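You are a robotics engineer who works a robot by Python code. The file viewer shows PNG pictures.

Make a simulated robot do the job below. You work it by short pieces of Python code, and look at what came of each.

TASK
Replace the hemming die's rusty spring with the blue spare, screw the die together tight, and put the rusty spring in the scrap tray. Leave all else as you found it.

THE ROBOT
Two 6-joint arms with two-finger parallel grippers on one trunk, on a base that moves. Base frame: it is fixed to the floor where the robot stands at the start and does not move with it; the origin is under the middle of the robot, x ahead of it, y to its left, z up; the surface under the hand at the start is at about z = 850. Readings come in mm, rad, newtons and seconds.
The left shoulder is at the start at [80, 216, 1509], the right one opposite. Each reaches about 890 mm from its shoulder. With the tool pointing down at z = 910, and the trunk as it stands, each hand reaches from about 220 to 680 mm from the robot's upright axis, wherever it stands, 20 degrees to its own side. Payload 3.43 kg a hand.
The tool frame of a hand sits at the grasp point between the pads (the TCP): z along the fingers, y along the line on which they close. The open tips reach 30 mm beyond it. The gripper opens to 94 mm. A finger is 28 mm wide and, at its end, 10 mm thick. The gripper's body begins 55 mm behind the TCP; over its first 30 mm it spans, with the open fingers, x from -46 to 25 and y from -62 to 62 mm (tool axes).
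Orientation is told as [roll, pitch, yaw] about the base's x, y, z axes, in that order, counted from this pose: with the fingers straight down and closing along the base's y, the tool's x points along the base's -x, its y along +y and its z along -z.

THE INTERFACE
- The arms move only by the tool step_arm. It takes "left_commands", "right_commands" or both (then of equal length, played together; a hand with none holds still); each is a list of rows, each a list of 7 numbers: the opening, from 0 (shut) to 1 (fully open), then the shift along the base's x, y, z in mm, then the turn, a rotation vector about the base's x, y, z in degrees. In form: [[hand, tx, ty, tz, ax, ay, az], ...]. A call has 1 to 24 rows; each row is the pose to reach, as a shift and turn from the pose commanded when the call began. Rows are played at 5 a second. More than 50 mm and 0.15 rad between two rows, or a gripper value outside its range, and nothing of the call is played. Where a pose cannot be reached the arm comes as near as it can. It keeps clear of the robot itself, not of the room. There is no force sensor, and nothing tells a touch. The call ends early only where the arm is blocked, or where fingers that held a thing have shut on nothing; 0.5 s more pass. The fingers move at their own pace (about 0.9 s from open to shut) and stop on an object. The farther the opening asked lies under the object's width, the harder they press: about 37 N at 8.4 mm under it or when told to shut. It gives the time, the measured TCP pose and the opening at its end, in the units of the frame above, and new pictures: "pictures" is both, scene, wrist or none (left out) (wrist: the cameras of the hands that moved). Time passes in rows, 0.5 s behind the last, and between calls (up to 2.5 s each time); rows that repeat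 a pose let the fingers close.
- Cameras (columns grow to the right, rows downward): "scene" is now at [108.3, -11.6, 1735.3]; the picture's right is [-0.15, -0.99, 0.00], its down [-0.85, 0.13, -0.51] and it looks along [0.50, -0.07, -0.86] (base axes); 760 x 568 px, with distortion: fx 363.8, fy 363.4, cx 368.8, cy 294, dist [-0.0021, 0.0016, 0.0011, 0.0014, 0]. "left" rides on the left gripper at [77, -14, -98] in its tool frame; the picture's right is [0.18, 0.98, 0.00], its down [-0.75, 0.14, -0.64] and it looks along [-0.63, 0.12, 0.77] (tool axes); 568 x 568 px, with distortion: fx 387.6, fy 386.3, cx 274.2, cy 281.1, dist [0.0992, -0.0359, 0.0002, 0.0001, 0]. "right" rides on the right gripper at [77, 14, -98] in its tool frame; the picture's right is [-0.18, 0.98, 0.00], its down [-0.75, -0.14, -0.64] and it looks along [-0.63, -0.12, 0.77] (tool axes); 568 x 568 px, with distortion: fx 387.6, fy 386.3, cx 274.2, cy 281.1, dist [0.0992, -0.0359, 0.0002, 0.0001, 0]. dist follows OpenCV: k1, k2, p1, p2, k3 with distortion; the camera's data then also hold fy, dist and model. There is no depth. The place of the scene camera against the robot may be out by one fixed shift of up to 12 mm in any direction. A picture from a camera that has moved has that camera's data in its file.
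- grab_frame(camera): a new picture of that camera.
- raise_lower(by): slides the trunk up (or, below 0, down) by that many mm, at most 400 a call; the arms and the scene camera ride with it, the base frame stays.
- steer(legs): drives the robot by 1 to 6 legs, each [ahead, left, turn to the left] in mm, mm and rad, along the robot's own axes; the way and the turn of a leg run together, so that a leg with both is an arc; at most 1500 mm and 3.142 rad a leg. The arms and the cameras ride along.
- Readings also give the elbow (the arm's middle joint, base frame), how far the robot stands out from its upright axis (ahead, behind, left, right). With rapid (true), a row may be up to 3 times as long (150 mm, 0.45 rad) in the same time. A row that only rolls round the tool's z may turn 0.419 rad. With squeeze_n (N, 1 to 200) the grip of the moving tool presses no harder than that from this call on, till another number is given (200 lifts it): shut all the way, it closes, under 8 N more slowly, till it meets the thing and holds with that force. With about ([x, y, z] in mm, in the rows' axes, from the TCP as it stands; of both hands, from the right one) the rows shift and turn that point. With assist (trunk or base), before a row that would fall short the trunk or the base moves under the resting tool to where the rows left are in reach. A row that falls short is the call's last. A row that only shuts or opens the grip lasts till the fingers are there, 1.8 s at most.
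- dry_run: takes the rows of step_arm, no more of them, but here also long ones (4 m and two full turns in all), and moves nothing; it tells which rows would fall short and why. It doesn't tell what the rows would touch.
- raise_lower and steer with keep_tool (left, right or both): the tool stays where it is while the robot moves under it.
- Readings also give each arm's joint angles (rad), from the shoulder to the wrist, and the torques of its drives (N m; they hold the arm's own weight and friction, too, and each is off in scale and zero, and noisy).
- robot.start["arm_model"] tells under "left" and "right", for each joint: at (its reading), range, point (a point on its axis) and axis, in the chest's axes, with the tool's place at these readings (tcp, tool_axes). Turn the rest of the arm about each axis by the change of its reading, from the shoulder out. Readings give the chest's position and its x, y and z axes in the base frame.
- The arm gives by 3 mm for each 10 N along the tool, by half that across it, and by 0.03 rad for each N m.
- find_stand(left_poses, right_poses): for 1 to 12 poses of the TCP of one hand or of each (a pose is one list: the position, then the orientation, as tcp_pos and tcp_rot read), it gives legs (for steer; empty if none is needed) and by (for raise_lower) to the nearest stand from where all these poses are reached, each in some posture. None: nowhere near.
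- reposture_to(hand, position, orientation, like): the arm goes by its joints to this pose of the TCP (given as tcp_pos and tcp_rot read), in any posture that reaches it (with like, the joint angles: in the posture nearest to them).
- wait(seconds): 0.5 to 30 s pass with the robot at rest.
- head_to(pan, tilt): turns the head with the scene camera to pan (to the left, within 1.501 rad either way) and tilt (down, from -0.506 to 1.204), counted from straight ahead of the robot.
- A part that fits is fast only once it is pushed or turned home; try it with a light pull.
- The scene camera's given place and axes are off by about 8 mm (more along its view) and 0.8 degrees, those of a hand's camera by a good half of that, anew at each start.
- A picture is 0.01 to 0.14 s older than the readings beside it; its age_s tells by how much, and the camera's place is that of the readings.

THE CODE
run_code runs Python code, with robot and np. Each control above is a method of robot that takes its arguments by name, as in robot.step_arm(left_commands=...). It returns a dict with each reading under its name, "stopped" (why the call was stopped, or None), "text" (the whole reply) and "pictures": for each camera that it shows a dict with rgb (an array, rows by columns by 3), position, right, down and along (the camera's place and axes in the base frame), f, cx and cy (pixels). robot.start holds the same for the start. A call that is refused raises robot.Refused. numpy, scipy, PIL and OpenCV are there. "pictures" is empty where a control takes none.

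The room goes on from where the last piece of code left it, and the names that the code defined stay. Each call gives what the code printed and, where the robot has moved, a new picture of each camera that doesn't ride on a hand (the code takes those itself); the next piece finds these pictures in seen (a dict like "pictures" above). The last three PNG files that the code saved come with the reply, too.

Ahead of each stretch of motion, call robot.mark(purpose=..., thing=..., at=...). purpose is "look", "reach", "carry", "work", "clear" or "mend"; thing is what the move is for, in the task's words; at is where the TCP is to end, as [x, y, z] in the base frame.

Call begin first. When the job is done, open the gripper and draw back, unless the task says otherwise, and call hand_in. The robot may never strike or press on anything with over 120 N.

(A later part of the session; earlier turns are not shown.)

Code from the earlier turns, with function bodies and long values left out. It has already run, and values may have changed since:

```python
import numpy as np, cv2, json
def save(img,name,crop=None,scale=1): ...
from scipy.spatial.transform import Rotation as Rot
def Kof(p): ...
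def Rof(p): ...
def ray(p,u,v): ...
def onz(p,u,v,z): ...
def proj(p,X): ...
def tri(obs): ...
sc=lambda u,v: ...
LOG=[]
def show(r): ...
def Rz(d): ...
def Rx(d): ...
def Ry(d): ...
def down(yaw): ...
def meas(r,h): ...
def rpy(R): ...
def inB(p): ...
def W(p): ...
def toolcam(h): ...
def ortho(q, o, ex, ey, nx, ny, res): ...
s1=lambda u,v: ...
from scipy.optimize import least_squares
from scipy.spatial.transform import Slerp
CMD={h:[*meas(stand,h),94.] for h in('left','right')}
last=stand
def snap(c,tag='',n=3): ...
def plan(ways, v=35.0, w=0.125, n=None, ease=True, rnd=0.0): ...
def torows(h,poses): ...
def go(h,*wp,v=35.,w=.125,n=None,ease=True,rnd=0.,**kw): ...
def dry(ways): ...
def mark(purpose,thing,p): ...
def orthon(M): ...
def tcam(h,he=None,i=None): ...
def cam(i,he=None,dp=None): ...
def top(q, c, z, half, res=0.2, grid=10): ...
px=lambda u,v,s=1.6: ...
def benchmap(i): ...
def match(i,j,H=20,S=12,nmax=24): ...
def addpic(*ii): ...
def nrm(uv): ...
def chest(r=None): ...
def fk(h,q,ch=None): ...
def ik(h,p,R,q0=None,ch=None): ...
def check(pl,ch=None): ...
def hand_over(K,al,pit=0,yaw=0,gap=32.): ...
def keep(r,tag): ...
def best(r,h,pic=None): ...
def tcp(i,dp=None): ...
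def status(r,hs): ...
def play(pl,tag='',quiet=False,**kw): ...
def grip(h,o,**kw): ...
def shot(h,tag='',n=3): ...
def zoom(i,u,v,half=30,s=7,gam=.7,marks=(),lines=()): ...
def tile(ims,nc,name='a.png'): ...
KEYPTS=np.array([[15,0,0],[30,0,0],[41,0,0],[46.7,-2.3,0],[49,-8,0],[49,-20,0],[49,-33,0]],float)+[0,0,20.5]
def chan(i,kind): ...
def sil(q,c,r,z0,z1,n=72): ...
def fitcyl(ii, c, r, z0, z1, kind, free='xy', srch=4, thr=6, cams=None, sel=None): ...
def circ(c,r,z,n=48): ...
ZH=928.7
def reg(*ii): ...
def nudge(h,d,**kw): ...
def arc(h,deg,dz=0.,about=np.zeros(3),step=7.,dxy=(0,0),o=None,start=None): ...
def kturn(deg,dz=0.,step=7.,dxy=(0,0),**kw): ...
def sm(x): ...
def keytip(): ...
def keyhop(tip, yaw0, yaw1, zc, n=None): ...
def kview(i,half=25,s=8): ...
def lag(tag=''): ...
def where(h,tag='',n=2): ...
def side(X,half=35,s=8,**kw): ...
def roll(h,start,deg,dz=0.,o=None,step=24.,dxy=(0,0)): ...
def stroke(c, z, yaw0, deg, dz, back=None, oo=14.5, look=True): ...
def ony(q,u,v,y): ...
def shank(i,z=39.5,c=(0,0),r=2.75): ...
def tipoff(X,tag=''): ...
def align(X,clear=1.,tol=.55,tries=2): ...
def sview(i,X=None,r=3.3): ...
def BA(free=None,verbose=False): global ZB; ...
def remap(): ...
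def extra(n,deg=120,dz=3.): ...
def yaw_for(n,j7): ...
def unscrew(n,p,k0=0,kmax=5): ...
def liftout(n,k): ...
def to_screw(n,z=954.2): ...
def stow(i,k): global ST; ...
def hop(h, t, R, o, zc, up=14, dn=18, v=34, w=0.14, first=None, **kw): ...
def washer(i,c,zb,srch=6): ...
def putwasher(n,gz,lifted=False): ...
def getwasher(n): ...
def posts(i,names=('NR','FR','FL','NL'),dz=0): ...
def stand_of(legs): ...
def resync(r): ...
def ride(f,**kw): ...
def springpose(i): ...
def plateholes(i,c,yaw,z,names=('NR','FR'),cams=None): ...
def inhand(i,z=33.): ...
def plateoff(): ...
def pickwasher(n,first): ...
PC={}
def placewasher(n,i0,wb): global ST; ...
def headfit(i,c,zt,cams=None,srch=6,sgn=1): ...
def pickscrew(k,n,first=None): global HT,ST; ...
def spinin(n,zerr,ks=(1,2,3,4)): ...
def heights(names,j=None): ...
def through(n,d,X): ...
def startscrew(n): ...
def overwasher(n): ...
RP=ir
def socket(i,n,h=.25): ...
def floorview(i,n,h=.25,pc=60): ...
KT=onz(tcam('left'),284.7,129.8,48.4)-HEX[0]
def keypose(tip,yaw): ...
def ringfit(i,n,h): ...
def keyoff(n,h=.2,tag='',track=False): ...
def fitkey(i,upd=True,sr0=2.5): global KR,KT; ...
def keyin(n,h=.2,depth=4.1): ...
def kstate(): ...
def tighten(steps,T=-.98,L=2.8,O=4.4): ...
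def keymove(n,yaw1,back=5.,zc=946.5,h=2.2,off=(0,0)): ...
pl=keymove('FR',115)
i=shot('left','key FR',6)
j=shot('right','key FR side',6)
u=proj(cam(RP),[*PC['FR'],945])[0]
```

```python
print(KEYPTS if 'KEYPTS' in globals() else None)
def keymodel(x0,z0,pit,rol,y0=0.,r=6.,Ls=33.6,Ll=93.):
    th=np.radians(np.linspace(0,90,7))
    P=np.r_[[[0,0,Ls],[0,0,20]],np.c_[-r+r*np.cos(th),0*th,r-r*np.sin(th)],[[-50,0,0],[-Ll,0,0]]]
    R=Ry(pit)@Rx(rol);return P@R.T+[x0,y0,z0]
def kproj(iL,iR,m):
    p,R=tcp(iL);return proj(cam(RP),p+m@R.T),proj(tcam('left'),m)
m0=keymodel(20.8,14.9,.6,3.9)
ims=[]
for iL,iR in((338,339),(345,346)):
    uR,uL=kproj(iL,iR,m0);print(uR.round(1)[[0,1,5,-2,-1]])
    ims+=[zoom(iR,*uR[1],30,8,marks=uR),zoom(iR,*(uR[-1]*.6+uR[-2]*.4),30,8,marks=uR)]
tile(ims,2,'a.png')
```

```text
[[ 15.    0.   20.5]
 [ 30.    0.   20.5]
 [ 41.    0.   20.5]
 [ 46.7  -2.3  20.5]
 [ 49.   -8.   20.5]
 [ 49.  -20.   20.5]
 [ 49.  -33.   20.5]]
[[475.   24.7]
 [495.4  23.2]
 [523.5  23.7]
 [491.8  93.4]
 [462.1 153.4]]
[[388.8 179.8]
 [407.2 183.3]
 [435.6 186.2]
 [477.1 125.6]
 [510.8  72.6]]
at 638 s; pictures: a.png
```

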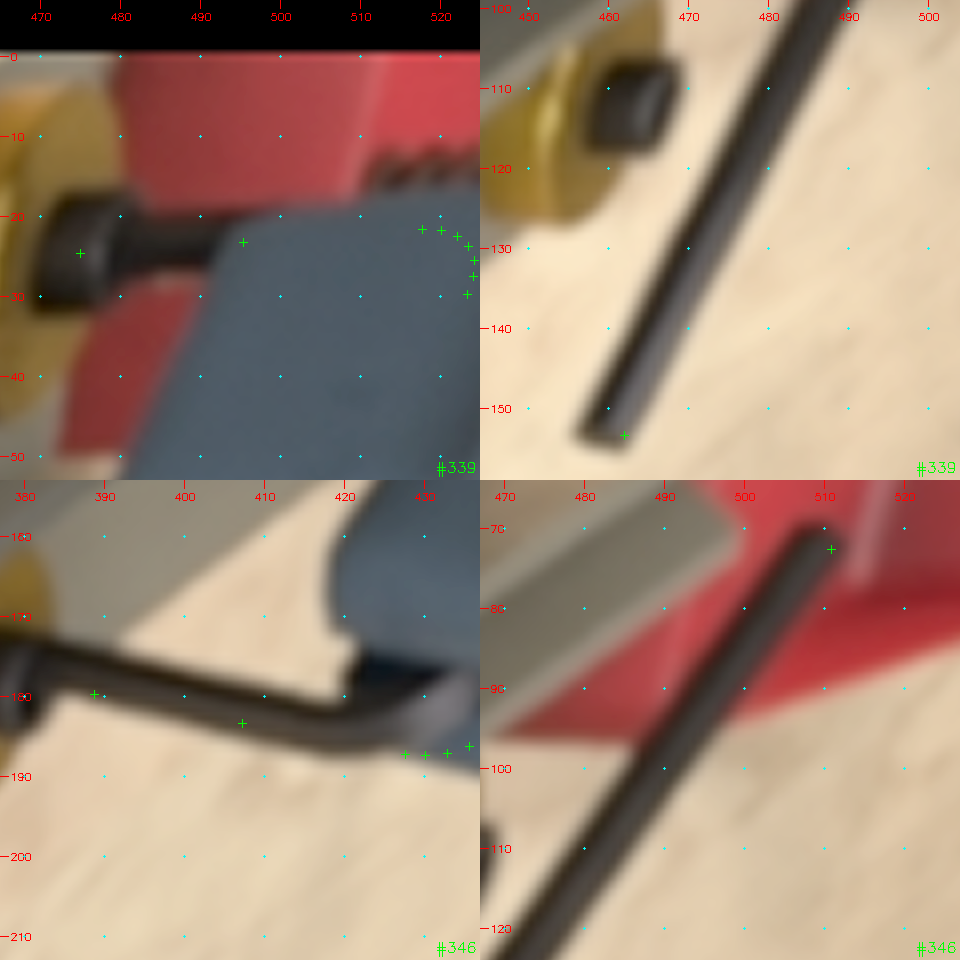

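```python
print(proj(cam(RP),[[*PC[n],ZH+.25] for n in('FR','NR','FL','NL')]))
def ldist(u,a,b):
    t=(b-a)/np.linalg.norm(b-a);return (np.array(u)-a)@np.array([t[1],-t[0]])
uT=proj(tcam('left'),KT)[0]
def res(x):
    m=keymodel(*x);uR,uL=kproj(345,346,m)
    return np.r_[ldist([[385,177],[400,180.2],[415,183.5]],uR[0],uR[2]),ldist([[509.3,70.5],[490,99.5],[473.5,123]],uR[-2],uR[-1]),(uL[0]-uT)*2]
so=least_squares(res,[20.8,19,-3,3.9]);m=keymodel(*so.x);p,R=tcp(345)
print(so.x,so.fun,'tip tool',m[0],'tip-head',p+R@m[0]-[*PC['FR'],ZH+.25])
def res0(x):
    m=keymodel(20.8,x[0],x[1],3.9);uR,uL=kproj(338,339,m);return ldist([[459,154],[487.5,100]],uR[-2],uR[-1])
print(least_squares(res0,[15,0]).x)
uR,uL=kproj(345,346,m)
tile([zoom(346,410,175,40,6,marks=uR),zoom(345,287,165,60,4,marks=uL),zoom(330,287,165,60,4,marks=proj(tcam('left'),m0)),zoom(346,478,25,20,12)],2,'a.png')
```

```text
[[381.87 178.37]
 [382.87  83.41]
 [466.97 112.63]
 [480.38  24.39]]
[19.84 18.22 -0.34  3.6 ] [-0.32 -0.4  -0.58 -0.19 -0.07  0.75 -0.07 -0.33] tip tool [19.64 -2.11 51.75] tip-head [-1.05  1.13  2.12]
[14.    2.24]
at 638 s; pictures: a.png
```

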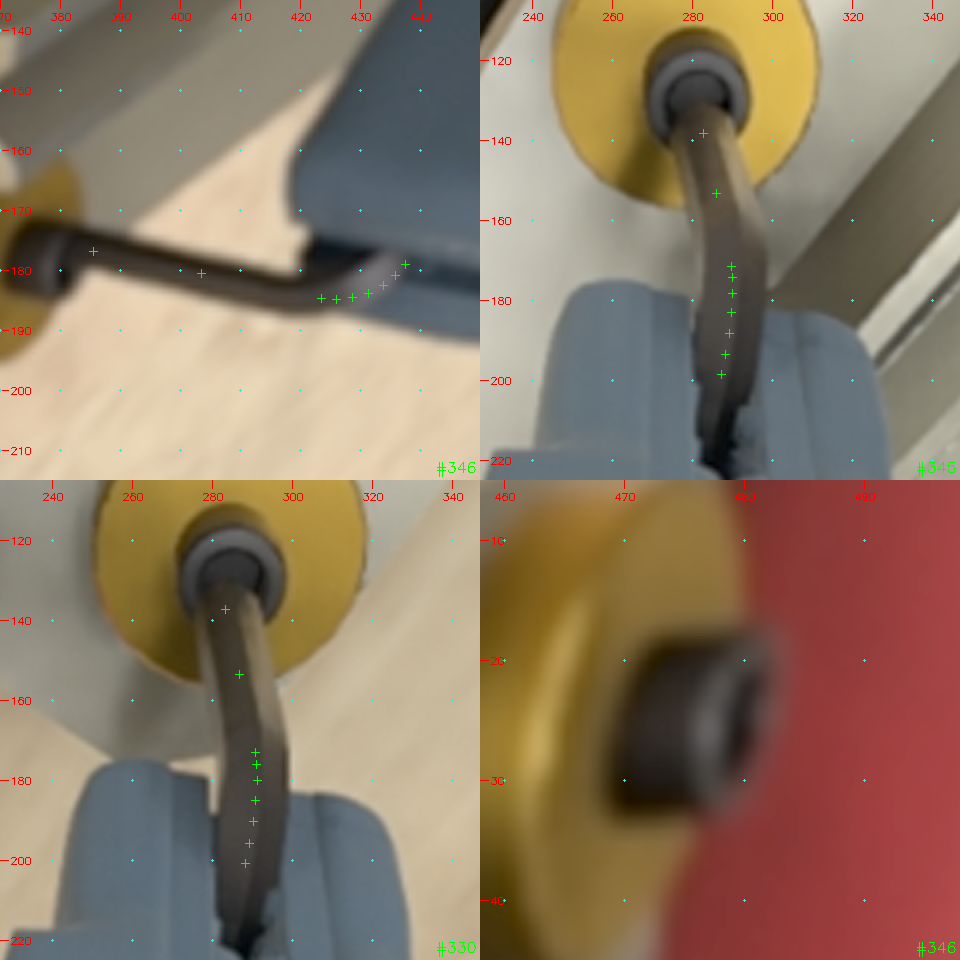

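```python
KT=np.array([18.6,-1.9,53.9]);fitkey(345);KR=Rx(3.2)@Ry(-1.8)
p,R=tcp(345);print('tip-head',p+R@KT-[*PC['FR'],ZH+.25])
a=p+R@KT
rows=[keypose([a[0]+.3,a[1],ZH+2.3],115),keypose([*PC['FR'],ZH+2.3],115)]
rows.append(rows[-1]) if False else None
mark('mend','far-right screw',rows[-1][0])
play({'left':rows})
i,d=keyoff('FR',track=True);j=shot('right','key FR side',6)
p,R=tcp(i)
tile([kview(i,30,8),zoom(j,400,178,30,8,marks=proj(cam(RP),[p+R@KT,[*PC['FR'],ZH+.25]]))],2,'a.png')
```

```text
key tip [18.95 -1.86 53.9 ] res 0.1
tip-head [-1.68  1.6  -0.01]
l p [588.9   -8.47 985.07] rpy [  2.95   1.53 115.06] dp [-1.02 -0.2   0.78] dr [ 0.35 -0.12  0.06] op 3.7 chest z 1508.8 
   q [-0.531, 0.442, 0.0, 1.22, 0.059, -1.67, 2.52] tq [-1.72, 14.54, -0.87, 8.81, 0.03, -0.14, -0.02]
pic 347 left key FR at [588.72  -7.48 984.  ] err [-1.2   0.79 -0.3 ] rot err [ 0.35 -0.03  0.14] dp [ 0.07  0.62 -0.59]
   key tip [19.01 -1.89 53.9 ] res 0.15
   FR tip-head [-2.1   2.09  1.69] ring-map [ 1.02 -1.  ] r 4.73
pic 348 right key FR side
at 639 s; pictures: scene, a.png
```

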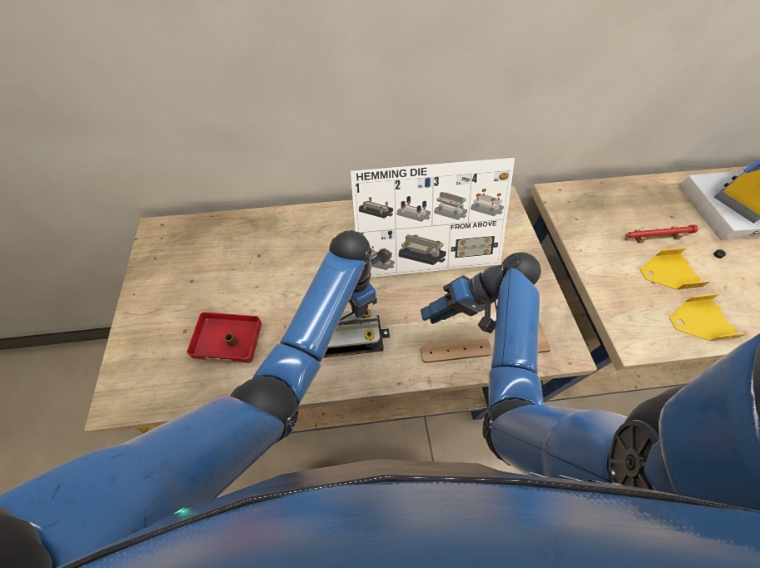

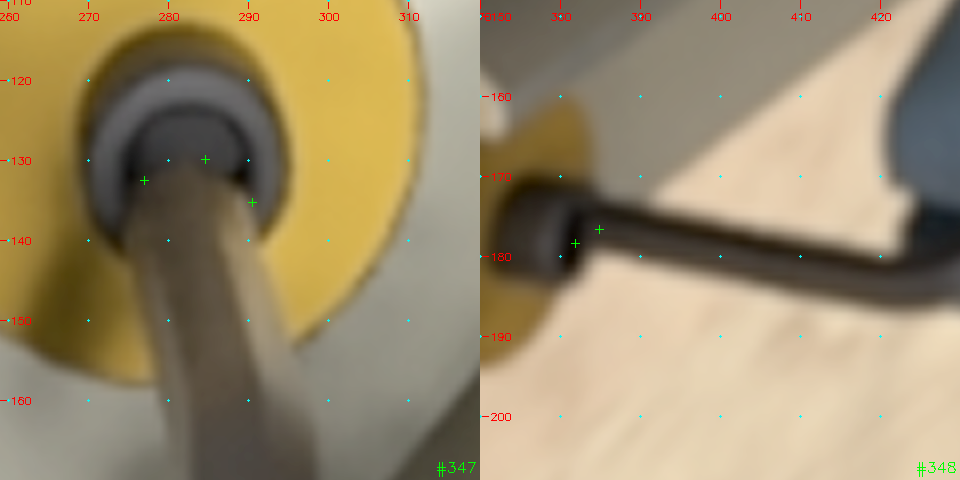

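```python
mark('reach','far-right screw',CMD['left'][0]+[1.4,-1.5,-5])
nudge('left',[1.4,-1.5,-.5],n=1,quiet=True)
i,d=keyoff('FR',track=True);j=shot('right','key FR side',6)
p,R=tcp(i)
tile([kview(i,30,8),zoom(j,400,178,30,8,marks=proj(cam(RP),[p+R@KT,[*PC['FR'],ZH+.25]]))],2,'a.png')
```

```text
pic 349 left key FR at [589.89  -8.9  983.74] err [-1.43  0.87 -0.06] rot err [-0.07  0.08  0.13] dp [-0.61  0.44 -0.23]
   key tip [19.68 -2.4  53.9 ] res 0.23
   FR tip-head [ 0.6  -1.08  1.54] ring-map [ 0.26 -0.08] r 4.91
pic 350 right key FR side
at 640 s; pictures: scene, a.png
```

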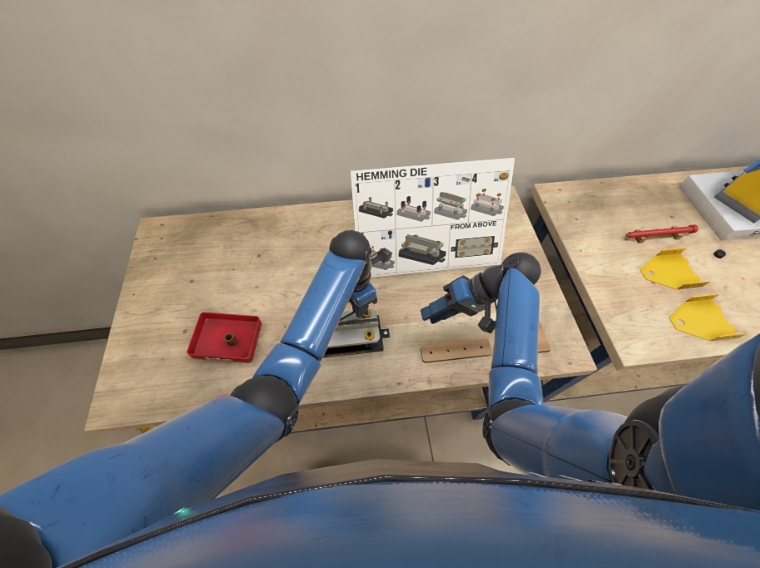

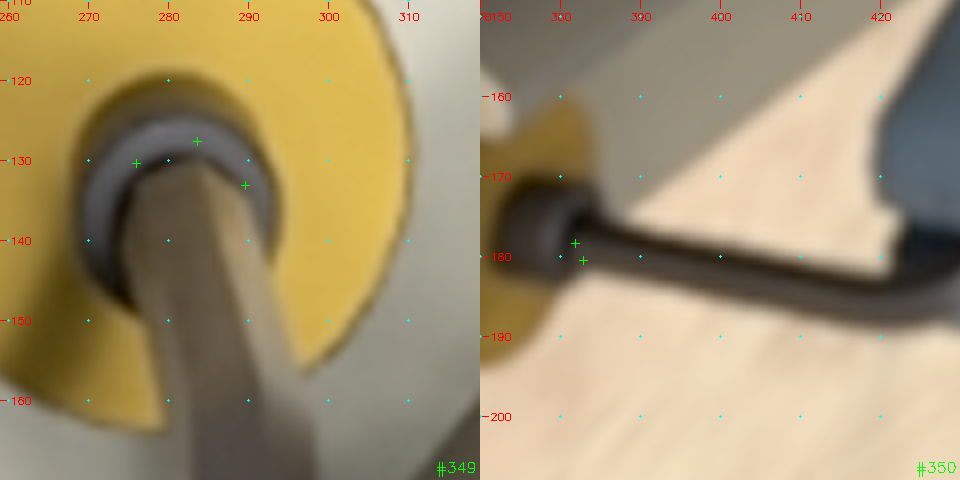

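```python
KT=np.array([19.0,-1.95,53.9])
def keyin2(n,d,depth=3.9,h=.2):
    p0,R,_=CMD['left'];c=p0+np.r_[-.7*np.array(d[:2]),-d[2]]
    play({'left':[(c+[0,0,z],R,0) for z in(.5,-1.2,-depth)]},quiet=True);kstate()
    i,d=keyoff(n,h);j=shot('right','key side',4);p,R=tcp(i);u=proj(cam(RP),[p+R@KT,[*PC[n],ZH+.25]])
    tile([kview(i,30,8),zoom(j,u[1][0]+20,max(30,u[1][1]),30,8,marks=u)],2,'a.png');return d
d=keyin2('FR',[-.1,-.6,1.54])
```

```text
yaw cmd 115.0 lag [-0.45  0.04  0.01] dp [-1.2   0.41  2.68] tq [-0.03, 0.85, 0.01] op 3.7
pic 351 left key FR at [590.3  -8.2 981.6] err [-1.09  1.15  3.24] rot err [-0.36  0.07  0.03] dp [ 0.07 -0.06  0.68]
   FR tip-head [ 0.26 -0.31 -0.49] ring-map [0.33 0.09] r 4.94
pic 352 right key side
at 641 s; pictures: scene, a.png
```

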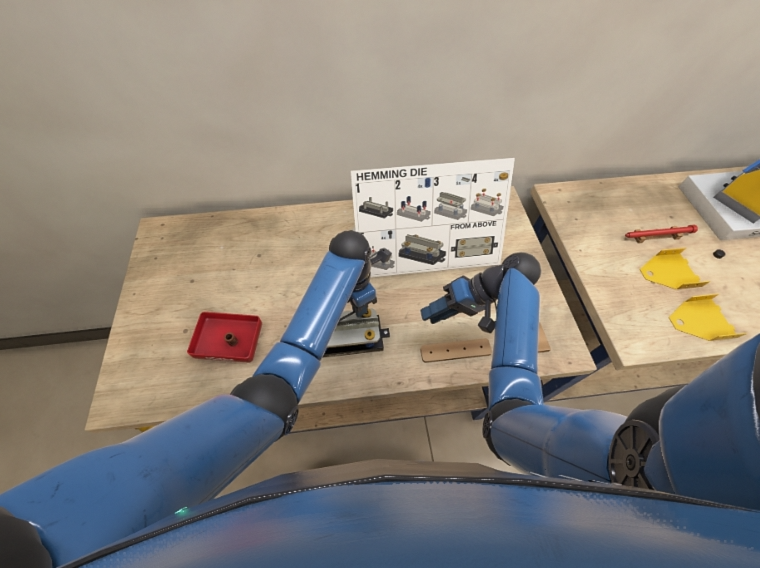

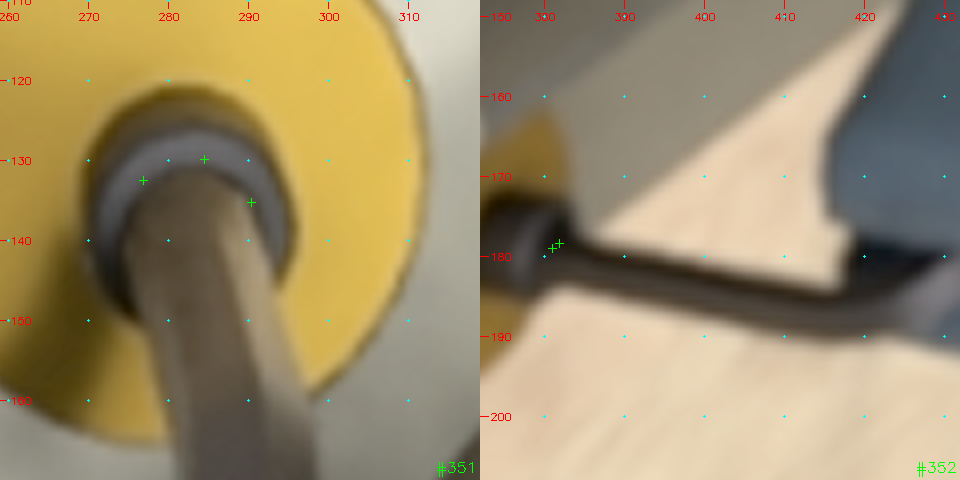

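```python
pl={'left':arc('left',-48,0,KT,6)}
mark('work','far-right screw',pl['left'][-1][0]);play(pl,quiet=True);kstate()
def kcheck(n,h=.2):
    i,d=keyoff(n,h);j=shot('right','key side',4);p,R=tcp(i);u=proj(cam(RP),[p+R@KT,[*PC[n],ZH+.25]])
    tile([kview(i,30,8),zoom(j,u[1][0]+20,max(30,u[1][1]),30,8,marks=u)],2,'a.png');return d
d=kcheck('FR')
```

```text
yaw cmd 67.0 lag [-0.19 -0.01 -0.18] dp [0.05 0.19 2.69] tq [0.33, 0.73, -0.05] op 3.8
pic 353 left key FR at [608.29  -9.18 981.07] err [0.06 0.74 2.71] rot err [-0.25  0.    0.31] dp [-0.35  0.29  0.22]
   FR tip-head [ 1.73 -0.7  -1.05] ring-map [0.01 0.15] r 4.87
pic 354 right key side
at 643 s; pictures: scene, a.png
```

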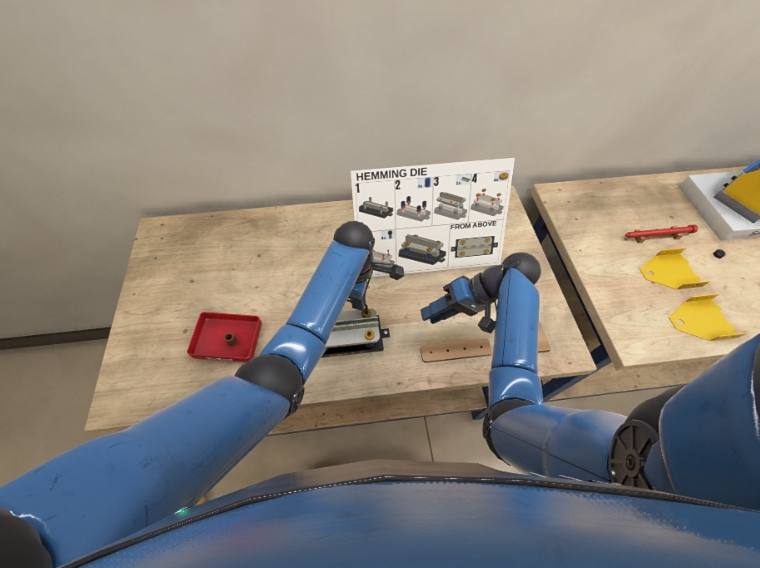

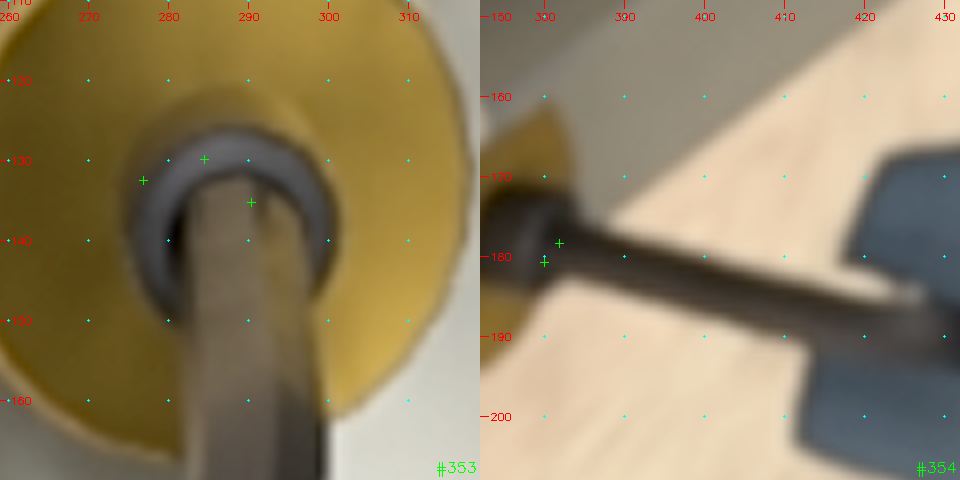

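```python
def kadopt(i,n,h=.2):
    global KT,KR
    p,R=tcp(i);f=ringfit(i,n,h);c=np.array([f['x'],f['y']]);c=(c+PC[n])/2 if np.hypot(*(c-PC[n]))<.6 else c
    z=(p+R@KT)[2];k=R.T@(np.r_[c,z]-p);print('socket in tool',k);return k
k=kadopt(353,'FR')
def kblend(deg,KT1,KR1,dz=0,step=7,dxy=(0,0),nb=3):
    global KT,KR
    p0,R0,_=CMD['left'];y0=rpy(R0@KR)[2];c=p0+R0@KT1;n=int(np.ceil(abs(deg)/step));sl=Slerp([0,1],Rot.from_matrix([KR,KR1]));out=[]
    for m in range(1,n+1):
        s=m/n;b=min(1,m/nb);R=down(y0+deg*s)@sl(b).as_matrix().T;out.append((c+np.r_[np.array(dxy)*b,dz*s]-R@KT1,R,0))
    KT,KR=np.array(KT1),KR1;print('centre cmd',c);return {'left':out}
pl=kblend(-84,np.array([k[0],k[1],53.9]),Rx(.3)@Ry(-1.8),dz=-.25)
mark('work','far-right screw',pl['left'][-1][0]);play(pl,quiet=True);kstate()
d=kcheck('FR',0)
```

```text
socket in tool [19.02 -0.09 54.  ]
centre cmd [597.45 -27.84 925.16]
yaw cmd -17.0 lag [-0.09 -0.16  0.22] dp [-0.39  1.55 -0.  ] tq [0.32, -0.42, -0.12] op 3.7
pic 355 left key FR at [617.52 -33.23 978.43] err [0.33 0.85 0.24] rot err [-0.09 -0.18  0.2 ] dp [ 0.3  -1.08  0.27]
   FR tip-head [ 0.29  0.21 -3.62] ring-map [0.07 0.23] r 4.82
pic 356 right key side
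at 645 s; pictures: scene, a.png
```

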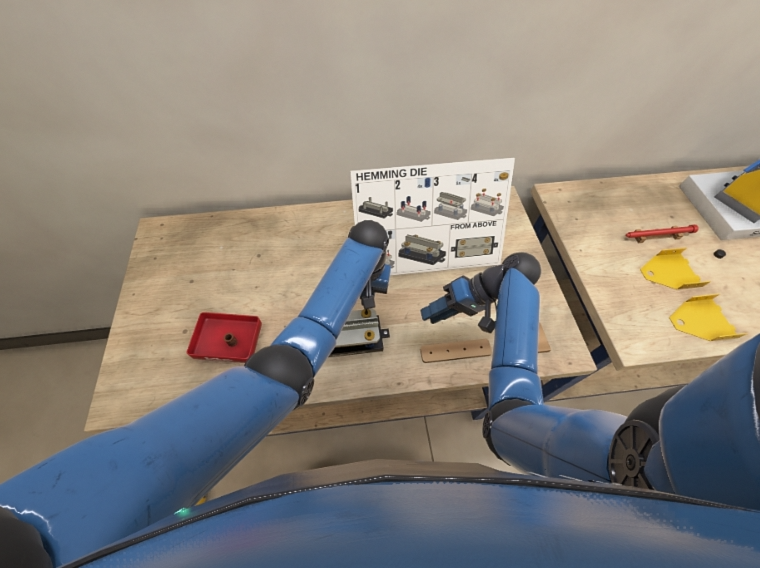

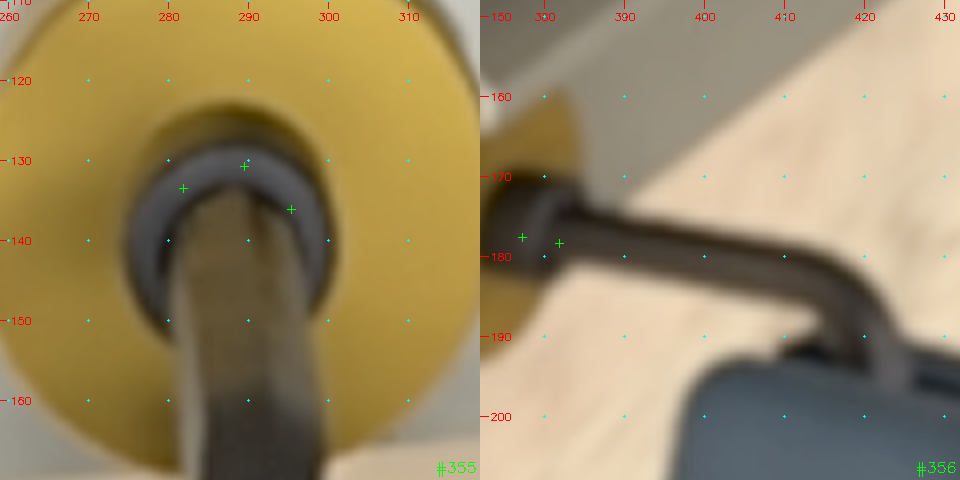

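```python
mark('work','far-right screw',arc('left',-80,0,KT)[-1][0])
tighten([62])
tq=last['left_joint torques'][6];rem=float(np.clip((1.0+tq)/.0115,0,30));print('rem',rem)
if rem>3 and last['left_opening']<4.3: tighten([rem])
d=kcheck('FR',0)
```

```text
yaw cmd -79.0 lag [ 0.06 -0.39  1.59] dp [ 1.12  0.5  -0.41] tq [0.93, -0.76, -0.8] op 3.9
turned 62
rem 17.391304347826082
yaw cmd -96.4 lag [ 0.33 -0.54  1.86] dp [ 1.29 -0.07  0.51] tq [0.66, -0.65, -1.01] op 4.0
turned 17.391304347826082
pic 357 left key FR at [596.68 -48.38 977.97] err [ 1.72  0.01 -0.05] rot err [ 0.14 -0.51  2.39] dp [ 0.59  0.04 -0.47]
   FR tip-head [ 0.91 -0.21 -3.94] ring-map [0.54 0.14] r 4.82
pic 358 right key side
at 648 s; pictures: scene, a.png
```

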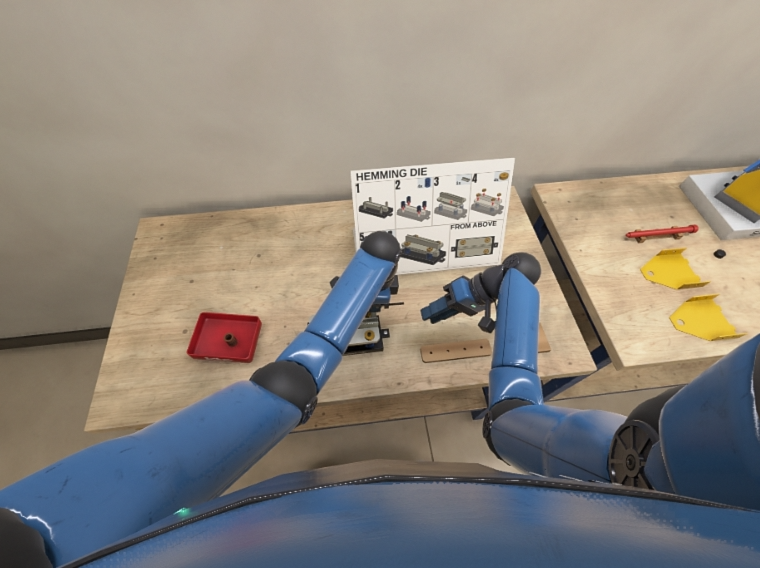

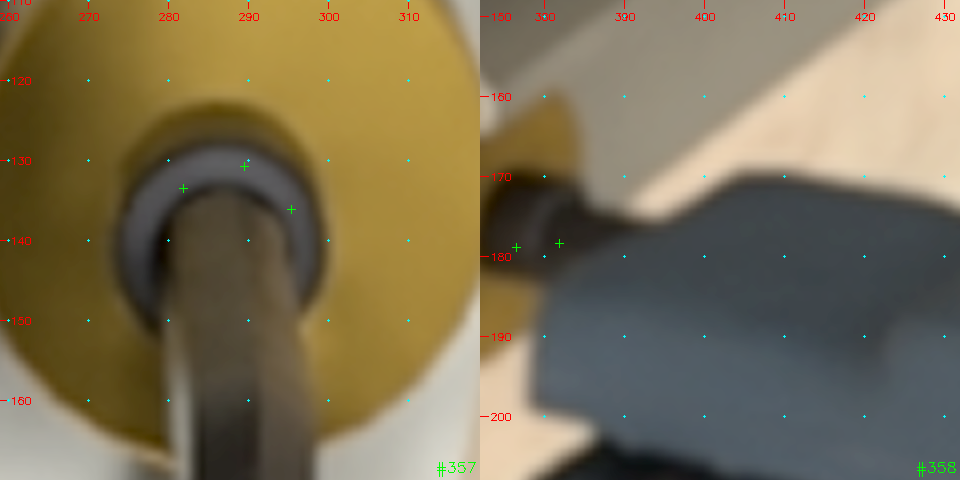

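```python
mark('clear','far-right screw',CMD['left'][0]+[0,0,9])
kturn(5,step=8,dxy=(-.4,0),quiet=True);lg,tq,op=kstate()
if abs(tq+.03)<.12:
    p0,R,_=CMD['left'];play({'left':[(p0+[0,0,z],R,0) for z in(2,5,10)]},quiet=True);kstate()
    i,d=keyoff('FR',0);fitkey(i,upd=False);j=shot('right','key side',4);p,R=tcp(i);u=proj(cam(RP),[p+R@KT,[*PC['FR'],ZH]])
    tile([kview(i,30,8),zoom(j,u[1][0]+20,u[1][1],30,8,marks=u)],2,'a.png')
```

```text
yaw cmd -91.4 lag [ 0.15 -0.09 -0.45] dp [ 1.14 -0.91  0.33] tq [0.5, -0.6, -0.02] op 3.7
yaw cmd -91.4 lag [-0.34  0.06  0.12] dp [ 0.98  0.6  -8.28] tq [0.26, -1.37, -0.08] op 3.7
pic 359 left key FR at [596.67 -47.79 978.66] err [ 0.32  0.74 -9.36] rot err [-0.35  0.07  0.05] dp [-0.38 -0.59 -0.91]
   FR tip-head [-0.44 -0.   -3.44] ring-map [0.25 0.09] r 4.79
   key tip [19.92  0.29 53.9 ] res 0.2
pic 360 right key side
at 650 s; pictures: scene, a.png
```

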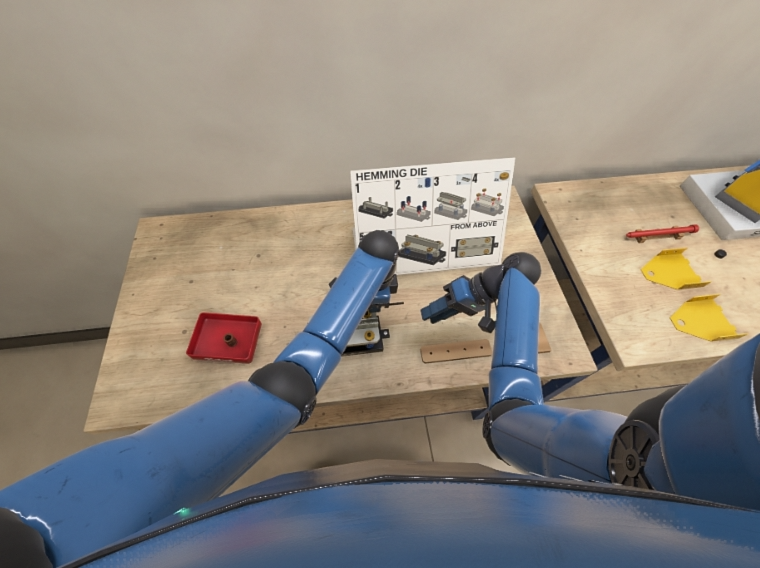

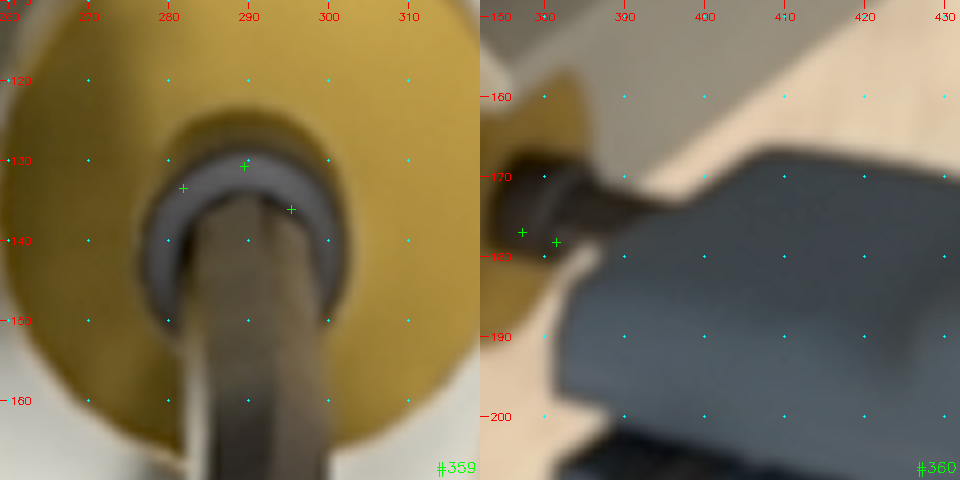

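```python
kturn(4,dz=-2,step=8,quiet=True);lg,tq,op=kstate()
i,d=keyoff('FR',0);j=shot('right','key side',4);p,R=tcp(i);u=proj(cam(RP),[p+R@KT,[*PC['FR'],ZH]])
tile([kview(i,30,8),zoom(j,u[1][0]+20,u[1][1],30,8,marks=u)],2,'a.png')
```

```text
yaw cmd -87.4 lag [-0.1   0.21 -0.21] dp [-0.9   0.42 -0.03] tq [0.01, -0.1, -0.09] op 3.7
pic 361 left key FR at [596.09 -49.01 986.55] err [-1.71 -0.48  0.54] rot err [-0.16  0.1  -0.23] dp [-0.9  -1.18  0.29]
   FR tip-head [-2.14 -2.6   4.52] ring-map [-0.13  1.6 ] r 4.57
pic 362 right key side
at 651 s; pictures: scene, a.png
```

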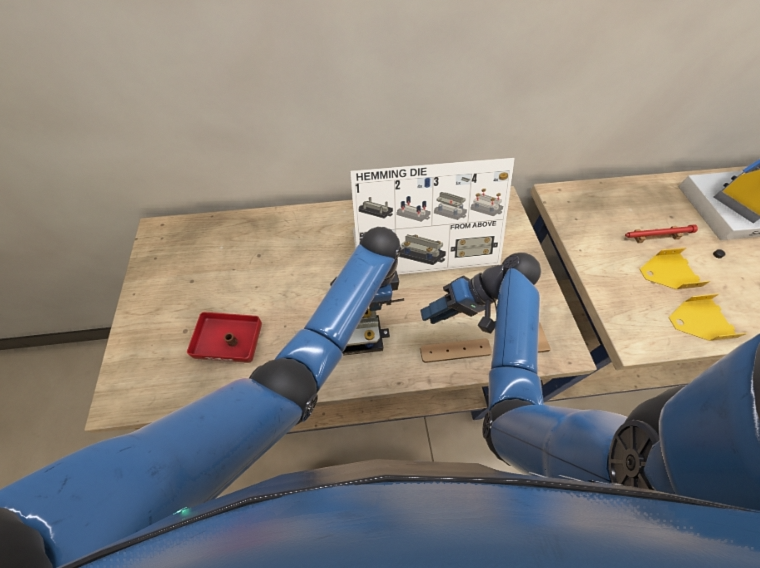

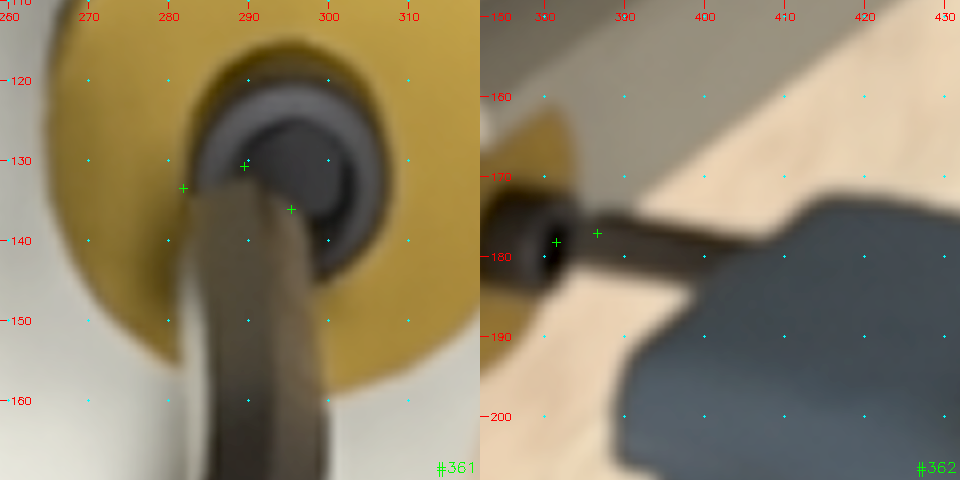

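```python
fitkey(361)
pl=keyhop([*PC['FL'],ZH+2.6],rpy(CMD['left'][1]@KR)[2],114,938)
pl['left']=pl['left'][1:]
if check(pl):
    mark('reach','far-left screw',pl['left'][-1][0]);play(pl,rapid=True)
    i,d=keyoff('FL');fitkey(i,upd=False);j=shot('right','key side',4);p,R=tcp(i);u=proj(cam(RP),[p+R@KT,[*PC['FL'],ZH+.25]])
    tile([kview(i,25,8),zoom(j,u[1][0]+10,u[1][1],25,8,marks=u),socket(361,'NR'),socket(i,'NL',0)],2,'a.png')
```

```text
key tip [18.77  0.57 53.9 ] res 0.14
check left 15 rows, min margin (0.26, 4) end q [-0.31  0.29  0.    1.46  0.03 -1.73  2.28]
l p [590.11 112.55 985.33] rpy [  0.3    1.7  114.14] dp [-0.44  0.83  0.75] dr [0.09 0.04 0.14] op 3.7 chest z 1509.0 
   q [-0.312, 0.281, 0.0, 1.464, 0.026, -1.73, 2.286] tq [-1.4, 12.92, -0.65, 8.65, 0.07, 0.07, -0.06]
pic 363 left key FL at [589.85 112.72 984.98] err [-0.7   1.01  0.4 ] rot err [0.07 0.04 0.33] dp [-0.32  0.19  0.32]
   FL tip-head [-0.78  1.2   2.77] ring-map [ 0.3  -0.16] r 4.89
   key tip [18.79  0.23 53.9 ] res 0.2
pic 364 right key side
361 NR corner angle 4.2 amp 0.026 c [0.31 0.16]
363 NL corner angle 6.0 amp 0.022 c [ 0.18 -0.15]
at 654 s; pictures: scene, a.png
```

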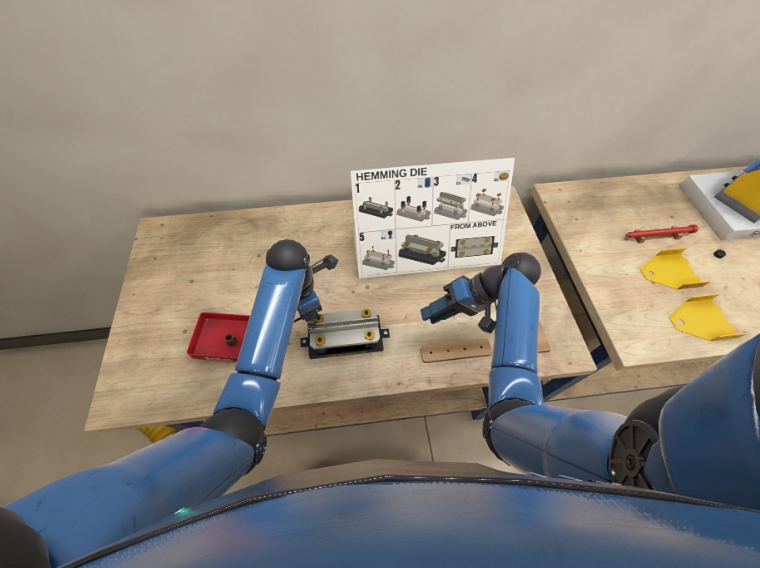

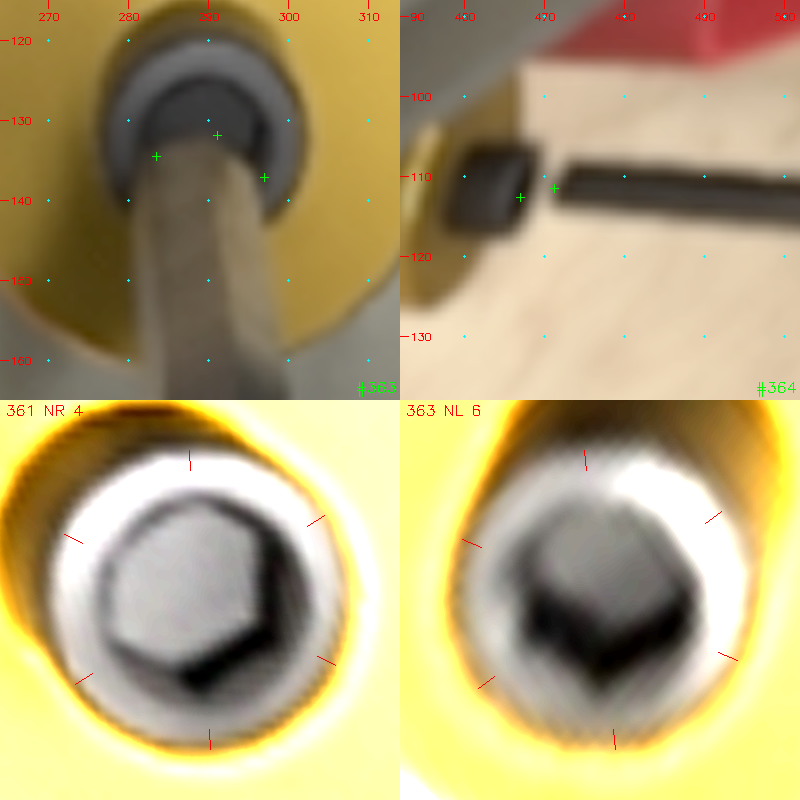

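```python
KT=np.array([19.15,0.1,53.0])
p,R=tcp(363);d=p+R@KT-np.r_[PC['FL']+[.15,-.08],ZH+.2];print(d)
d=keyin2('FL',[d[0]*1.25,d[1]*1.25,d[2]],depth=3.6)
```

```text
[-0.2   1.07  3.68]
yaw cmd 114.0 lag [-0.04 -0.06  0.15] dp [-2.28  0.07  2.13] tq [0.18, 0.27, -0.07] op 3.6
pic 365 left key FL at [589.39 110.82 979.38] err [-1.34  0.05  2.08] rot err [-0.02 -0.04  0.22] dp [ 0.87  0.09 -0.36]
   FL tip-head [-0.48 -0.89 -1.88] ring-map [ 0.   -0.23] r 4.89
pic 366 right key side
at 655 s; pictures: scene, a.png
```

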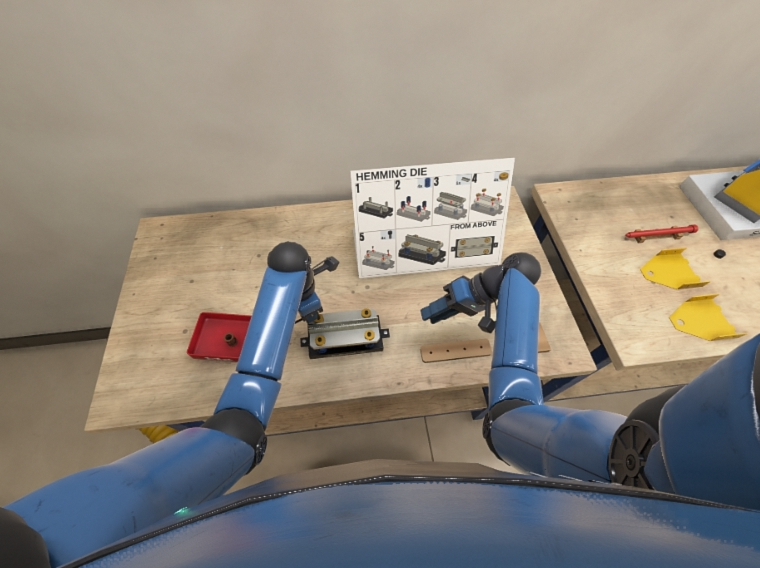

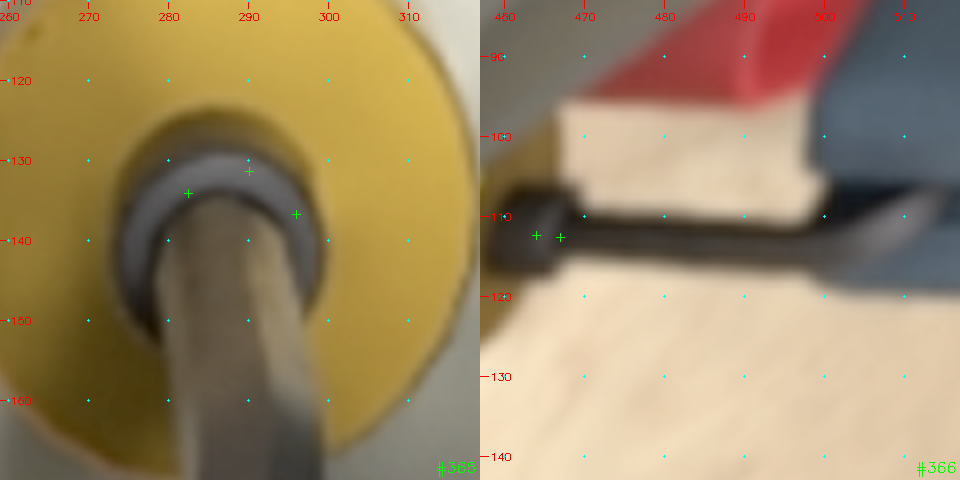

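```python
print(keytip()-np.r_[PC['FL'],ZH])
mark('work','far-left screw',arc('left',-185,0,KT)[-1][0])
kturn(-140,dz=-.3,step=8.3,dxy=(-.5,.6),quiet=True);kstate()
d=kcheck('FL',0)
```

```text
[ 0.75 -1.07 -3.77]
yaw cmd -26.0 lag [0.39 0.36 1.06] dp [-0.19  1.76  2.29] tq [0.85, -0.5, -0.39] op 3.7
pic 367 left key FL at [617.26  84.23 978.18] err [0.38 1.48 1.18] rot err [0.22 0.23 1.52] dp [ 0.53 -0.13 -0.22]
   FL tip-head [ 0.14  0.54 -2.78] ring-map [0.05 0.37] r 4.82
pic 368 right key side
at 658 s; pictures: scene, a.png
```

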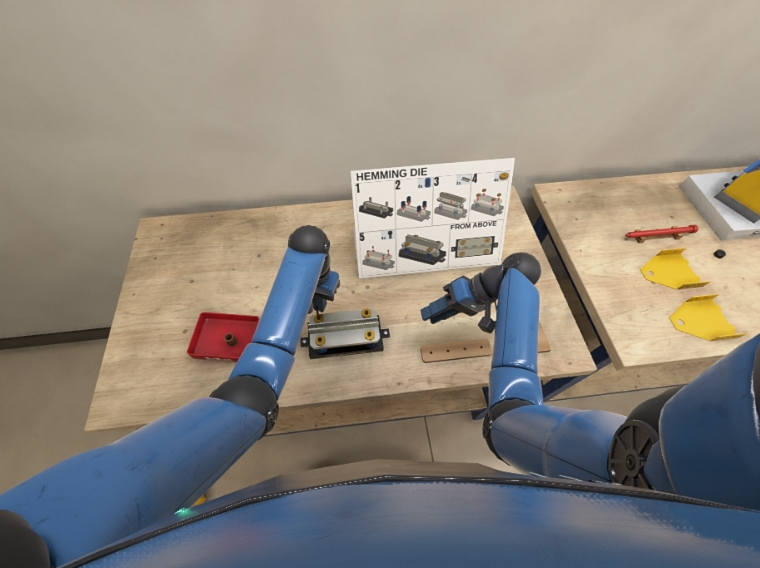

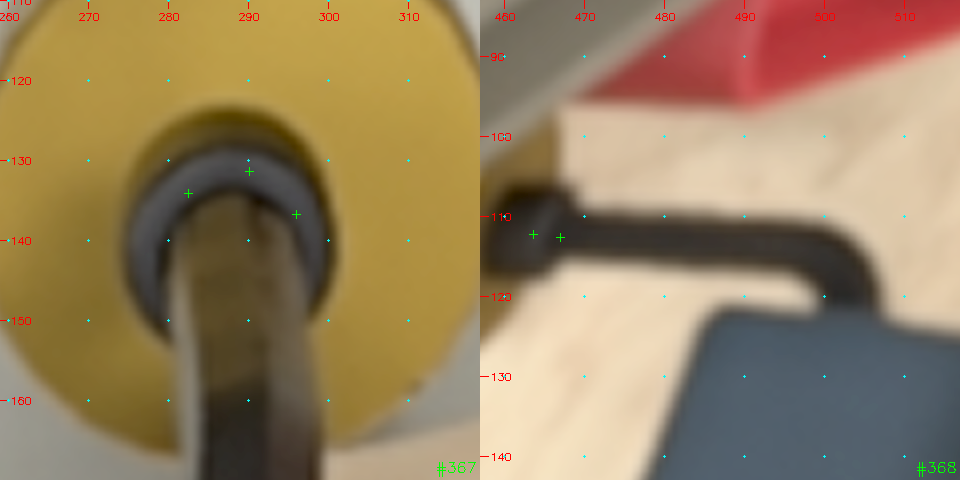

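```python
tighten([53])
tq=last['left_joint torques'][6];rem=float(np.clip((1.02+tq)/.0115,0,30));print('rem',rem)
if rem>5 and last['left_opening']<4.3: tighten([rem])
d=kcheck('FL',0)
```

```text
yaw cmd -79.0 lag [ 0.04 -0.1   1.8 ] dp [1.06 0.38 1.17] tq [0.41, -1.11, -0.99] op 4.4
turned 53
rem 2.6086956521739153
pic 369 left key FL at [603.79  73.75 978.66] err [1.85 2.03 1.8 ] rot err [-0.09 -0.31  2.53] dp [0.75 1.25 0.67]
   FL tip-head [ 0.78  0.24 -2.47] ring-map [0.69 1.07] r 4.87
pic 370 right key side
at 660 s; pictures: scene, a.png
```

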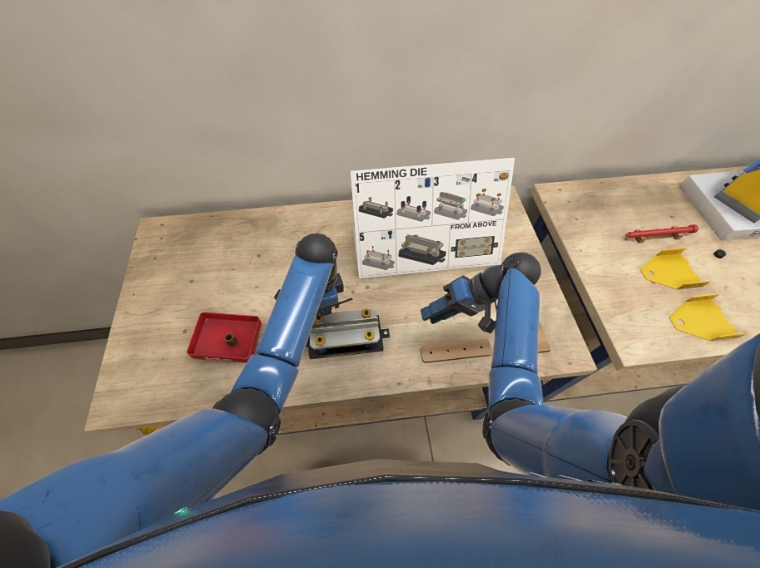

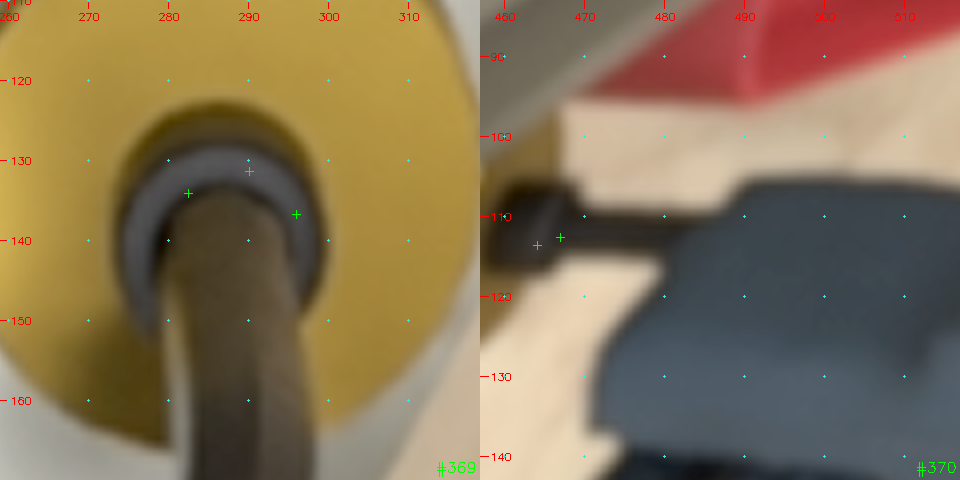

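```python
def keyout(n,back=10.):
    rows=arc('left',back-2,0,KT,4.1);r2=arc('left',2,3,KT,8,start=rows[-1]);p,R,_=r2[-1]
    rows+=r2+[(p+[0,0,5.5],R,0)]
    mark('clear',n,rows[-1][0]);play({'left':rows},quiet=True);kstate()
    return (best(last,'left')[0]-CMD['left'][0])[2]>-2.5
if keyout('far-left screw'):
    i=shot('left','out',3);fitkey(i,upd=False);ims=[kview(i)]
    pl=keyhop([*PC['NR'],ZH+3.2],rpy(CMD['left'][1]@KR)[2],121,947.5);pl['left']=pl['left'][1:]
    if check(pl):
        mark('reach','near-right screw',pl['left'][-1][0]);play(pl,rapid=True)
        i,d=keyoff('NR');fitkey(i,upd=False);j=shot('right','key side',4);p,R=tcp(i);u=proj(cam(RP),[p+R@KT,[*PC['NR'],ZH+.25]])
        tile(ims+[kview(i,25,8),zoom(j,u[1][0]+10,u[1][1],25,8,marks=u),socket(i,'FR',0)],2,'a.png')
```

```text
yaw cmd -69.0 lag [-0.12 -0.01 -0.05] dp [-1.26  1.33 -0.98] tq [0.03, -0.12, -0.11] op 3.7
pic 371 left out
   key tip [19.5 -0.2 53. ] res 0.14
check left 15 rows, min margin (0.23, 4) end q [-0.61  0.27  0.    1.48  0.02 -1.72  2.7 ]
l p [527.3  -10.2  984.38] rpy [  0.11   1.61 120.91] dp [-0.1  -1.01  0.11] dr [ 0.26 -0.07 -0.08] op 3.7 chest z 1509.0 
   q [-0.618, 0.267, 0.0, 1.482, 0.014, -1.724, 2.707] tq [-0.77, 12.03, -0.7, 8.79, 0.04, 0.13, -0.09]
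pic 372 left key NR at [527.33  -9.21 984.22] err [-0.07 -0.02 -0.05] rot err [ 0.32 -0.01  0.03] dp [-0.21  0.66  0.24]
   NR tip-head [0.04 0.33 2.85] ring-map [-0.16 -0.11] r 4.85
   key tip [19.51 -0.43 53.  ] res 0.17
pic 373 right key side
372 FR corner angle -19.7 amp 0.031 c [ 0.03 -0.09]
at 665 s; pictures: scene, a.png
```

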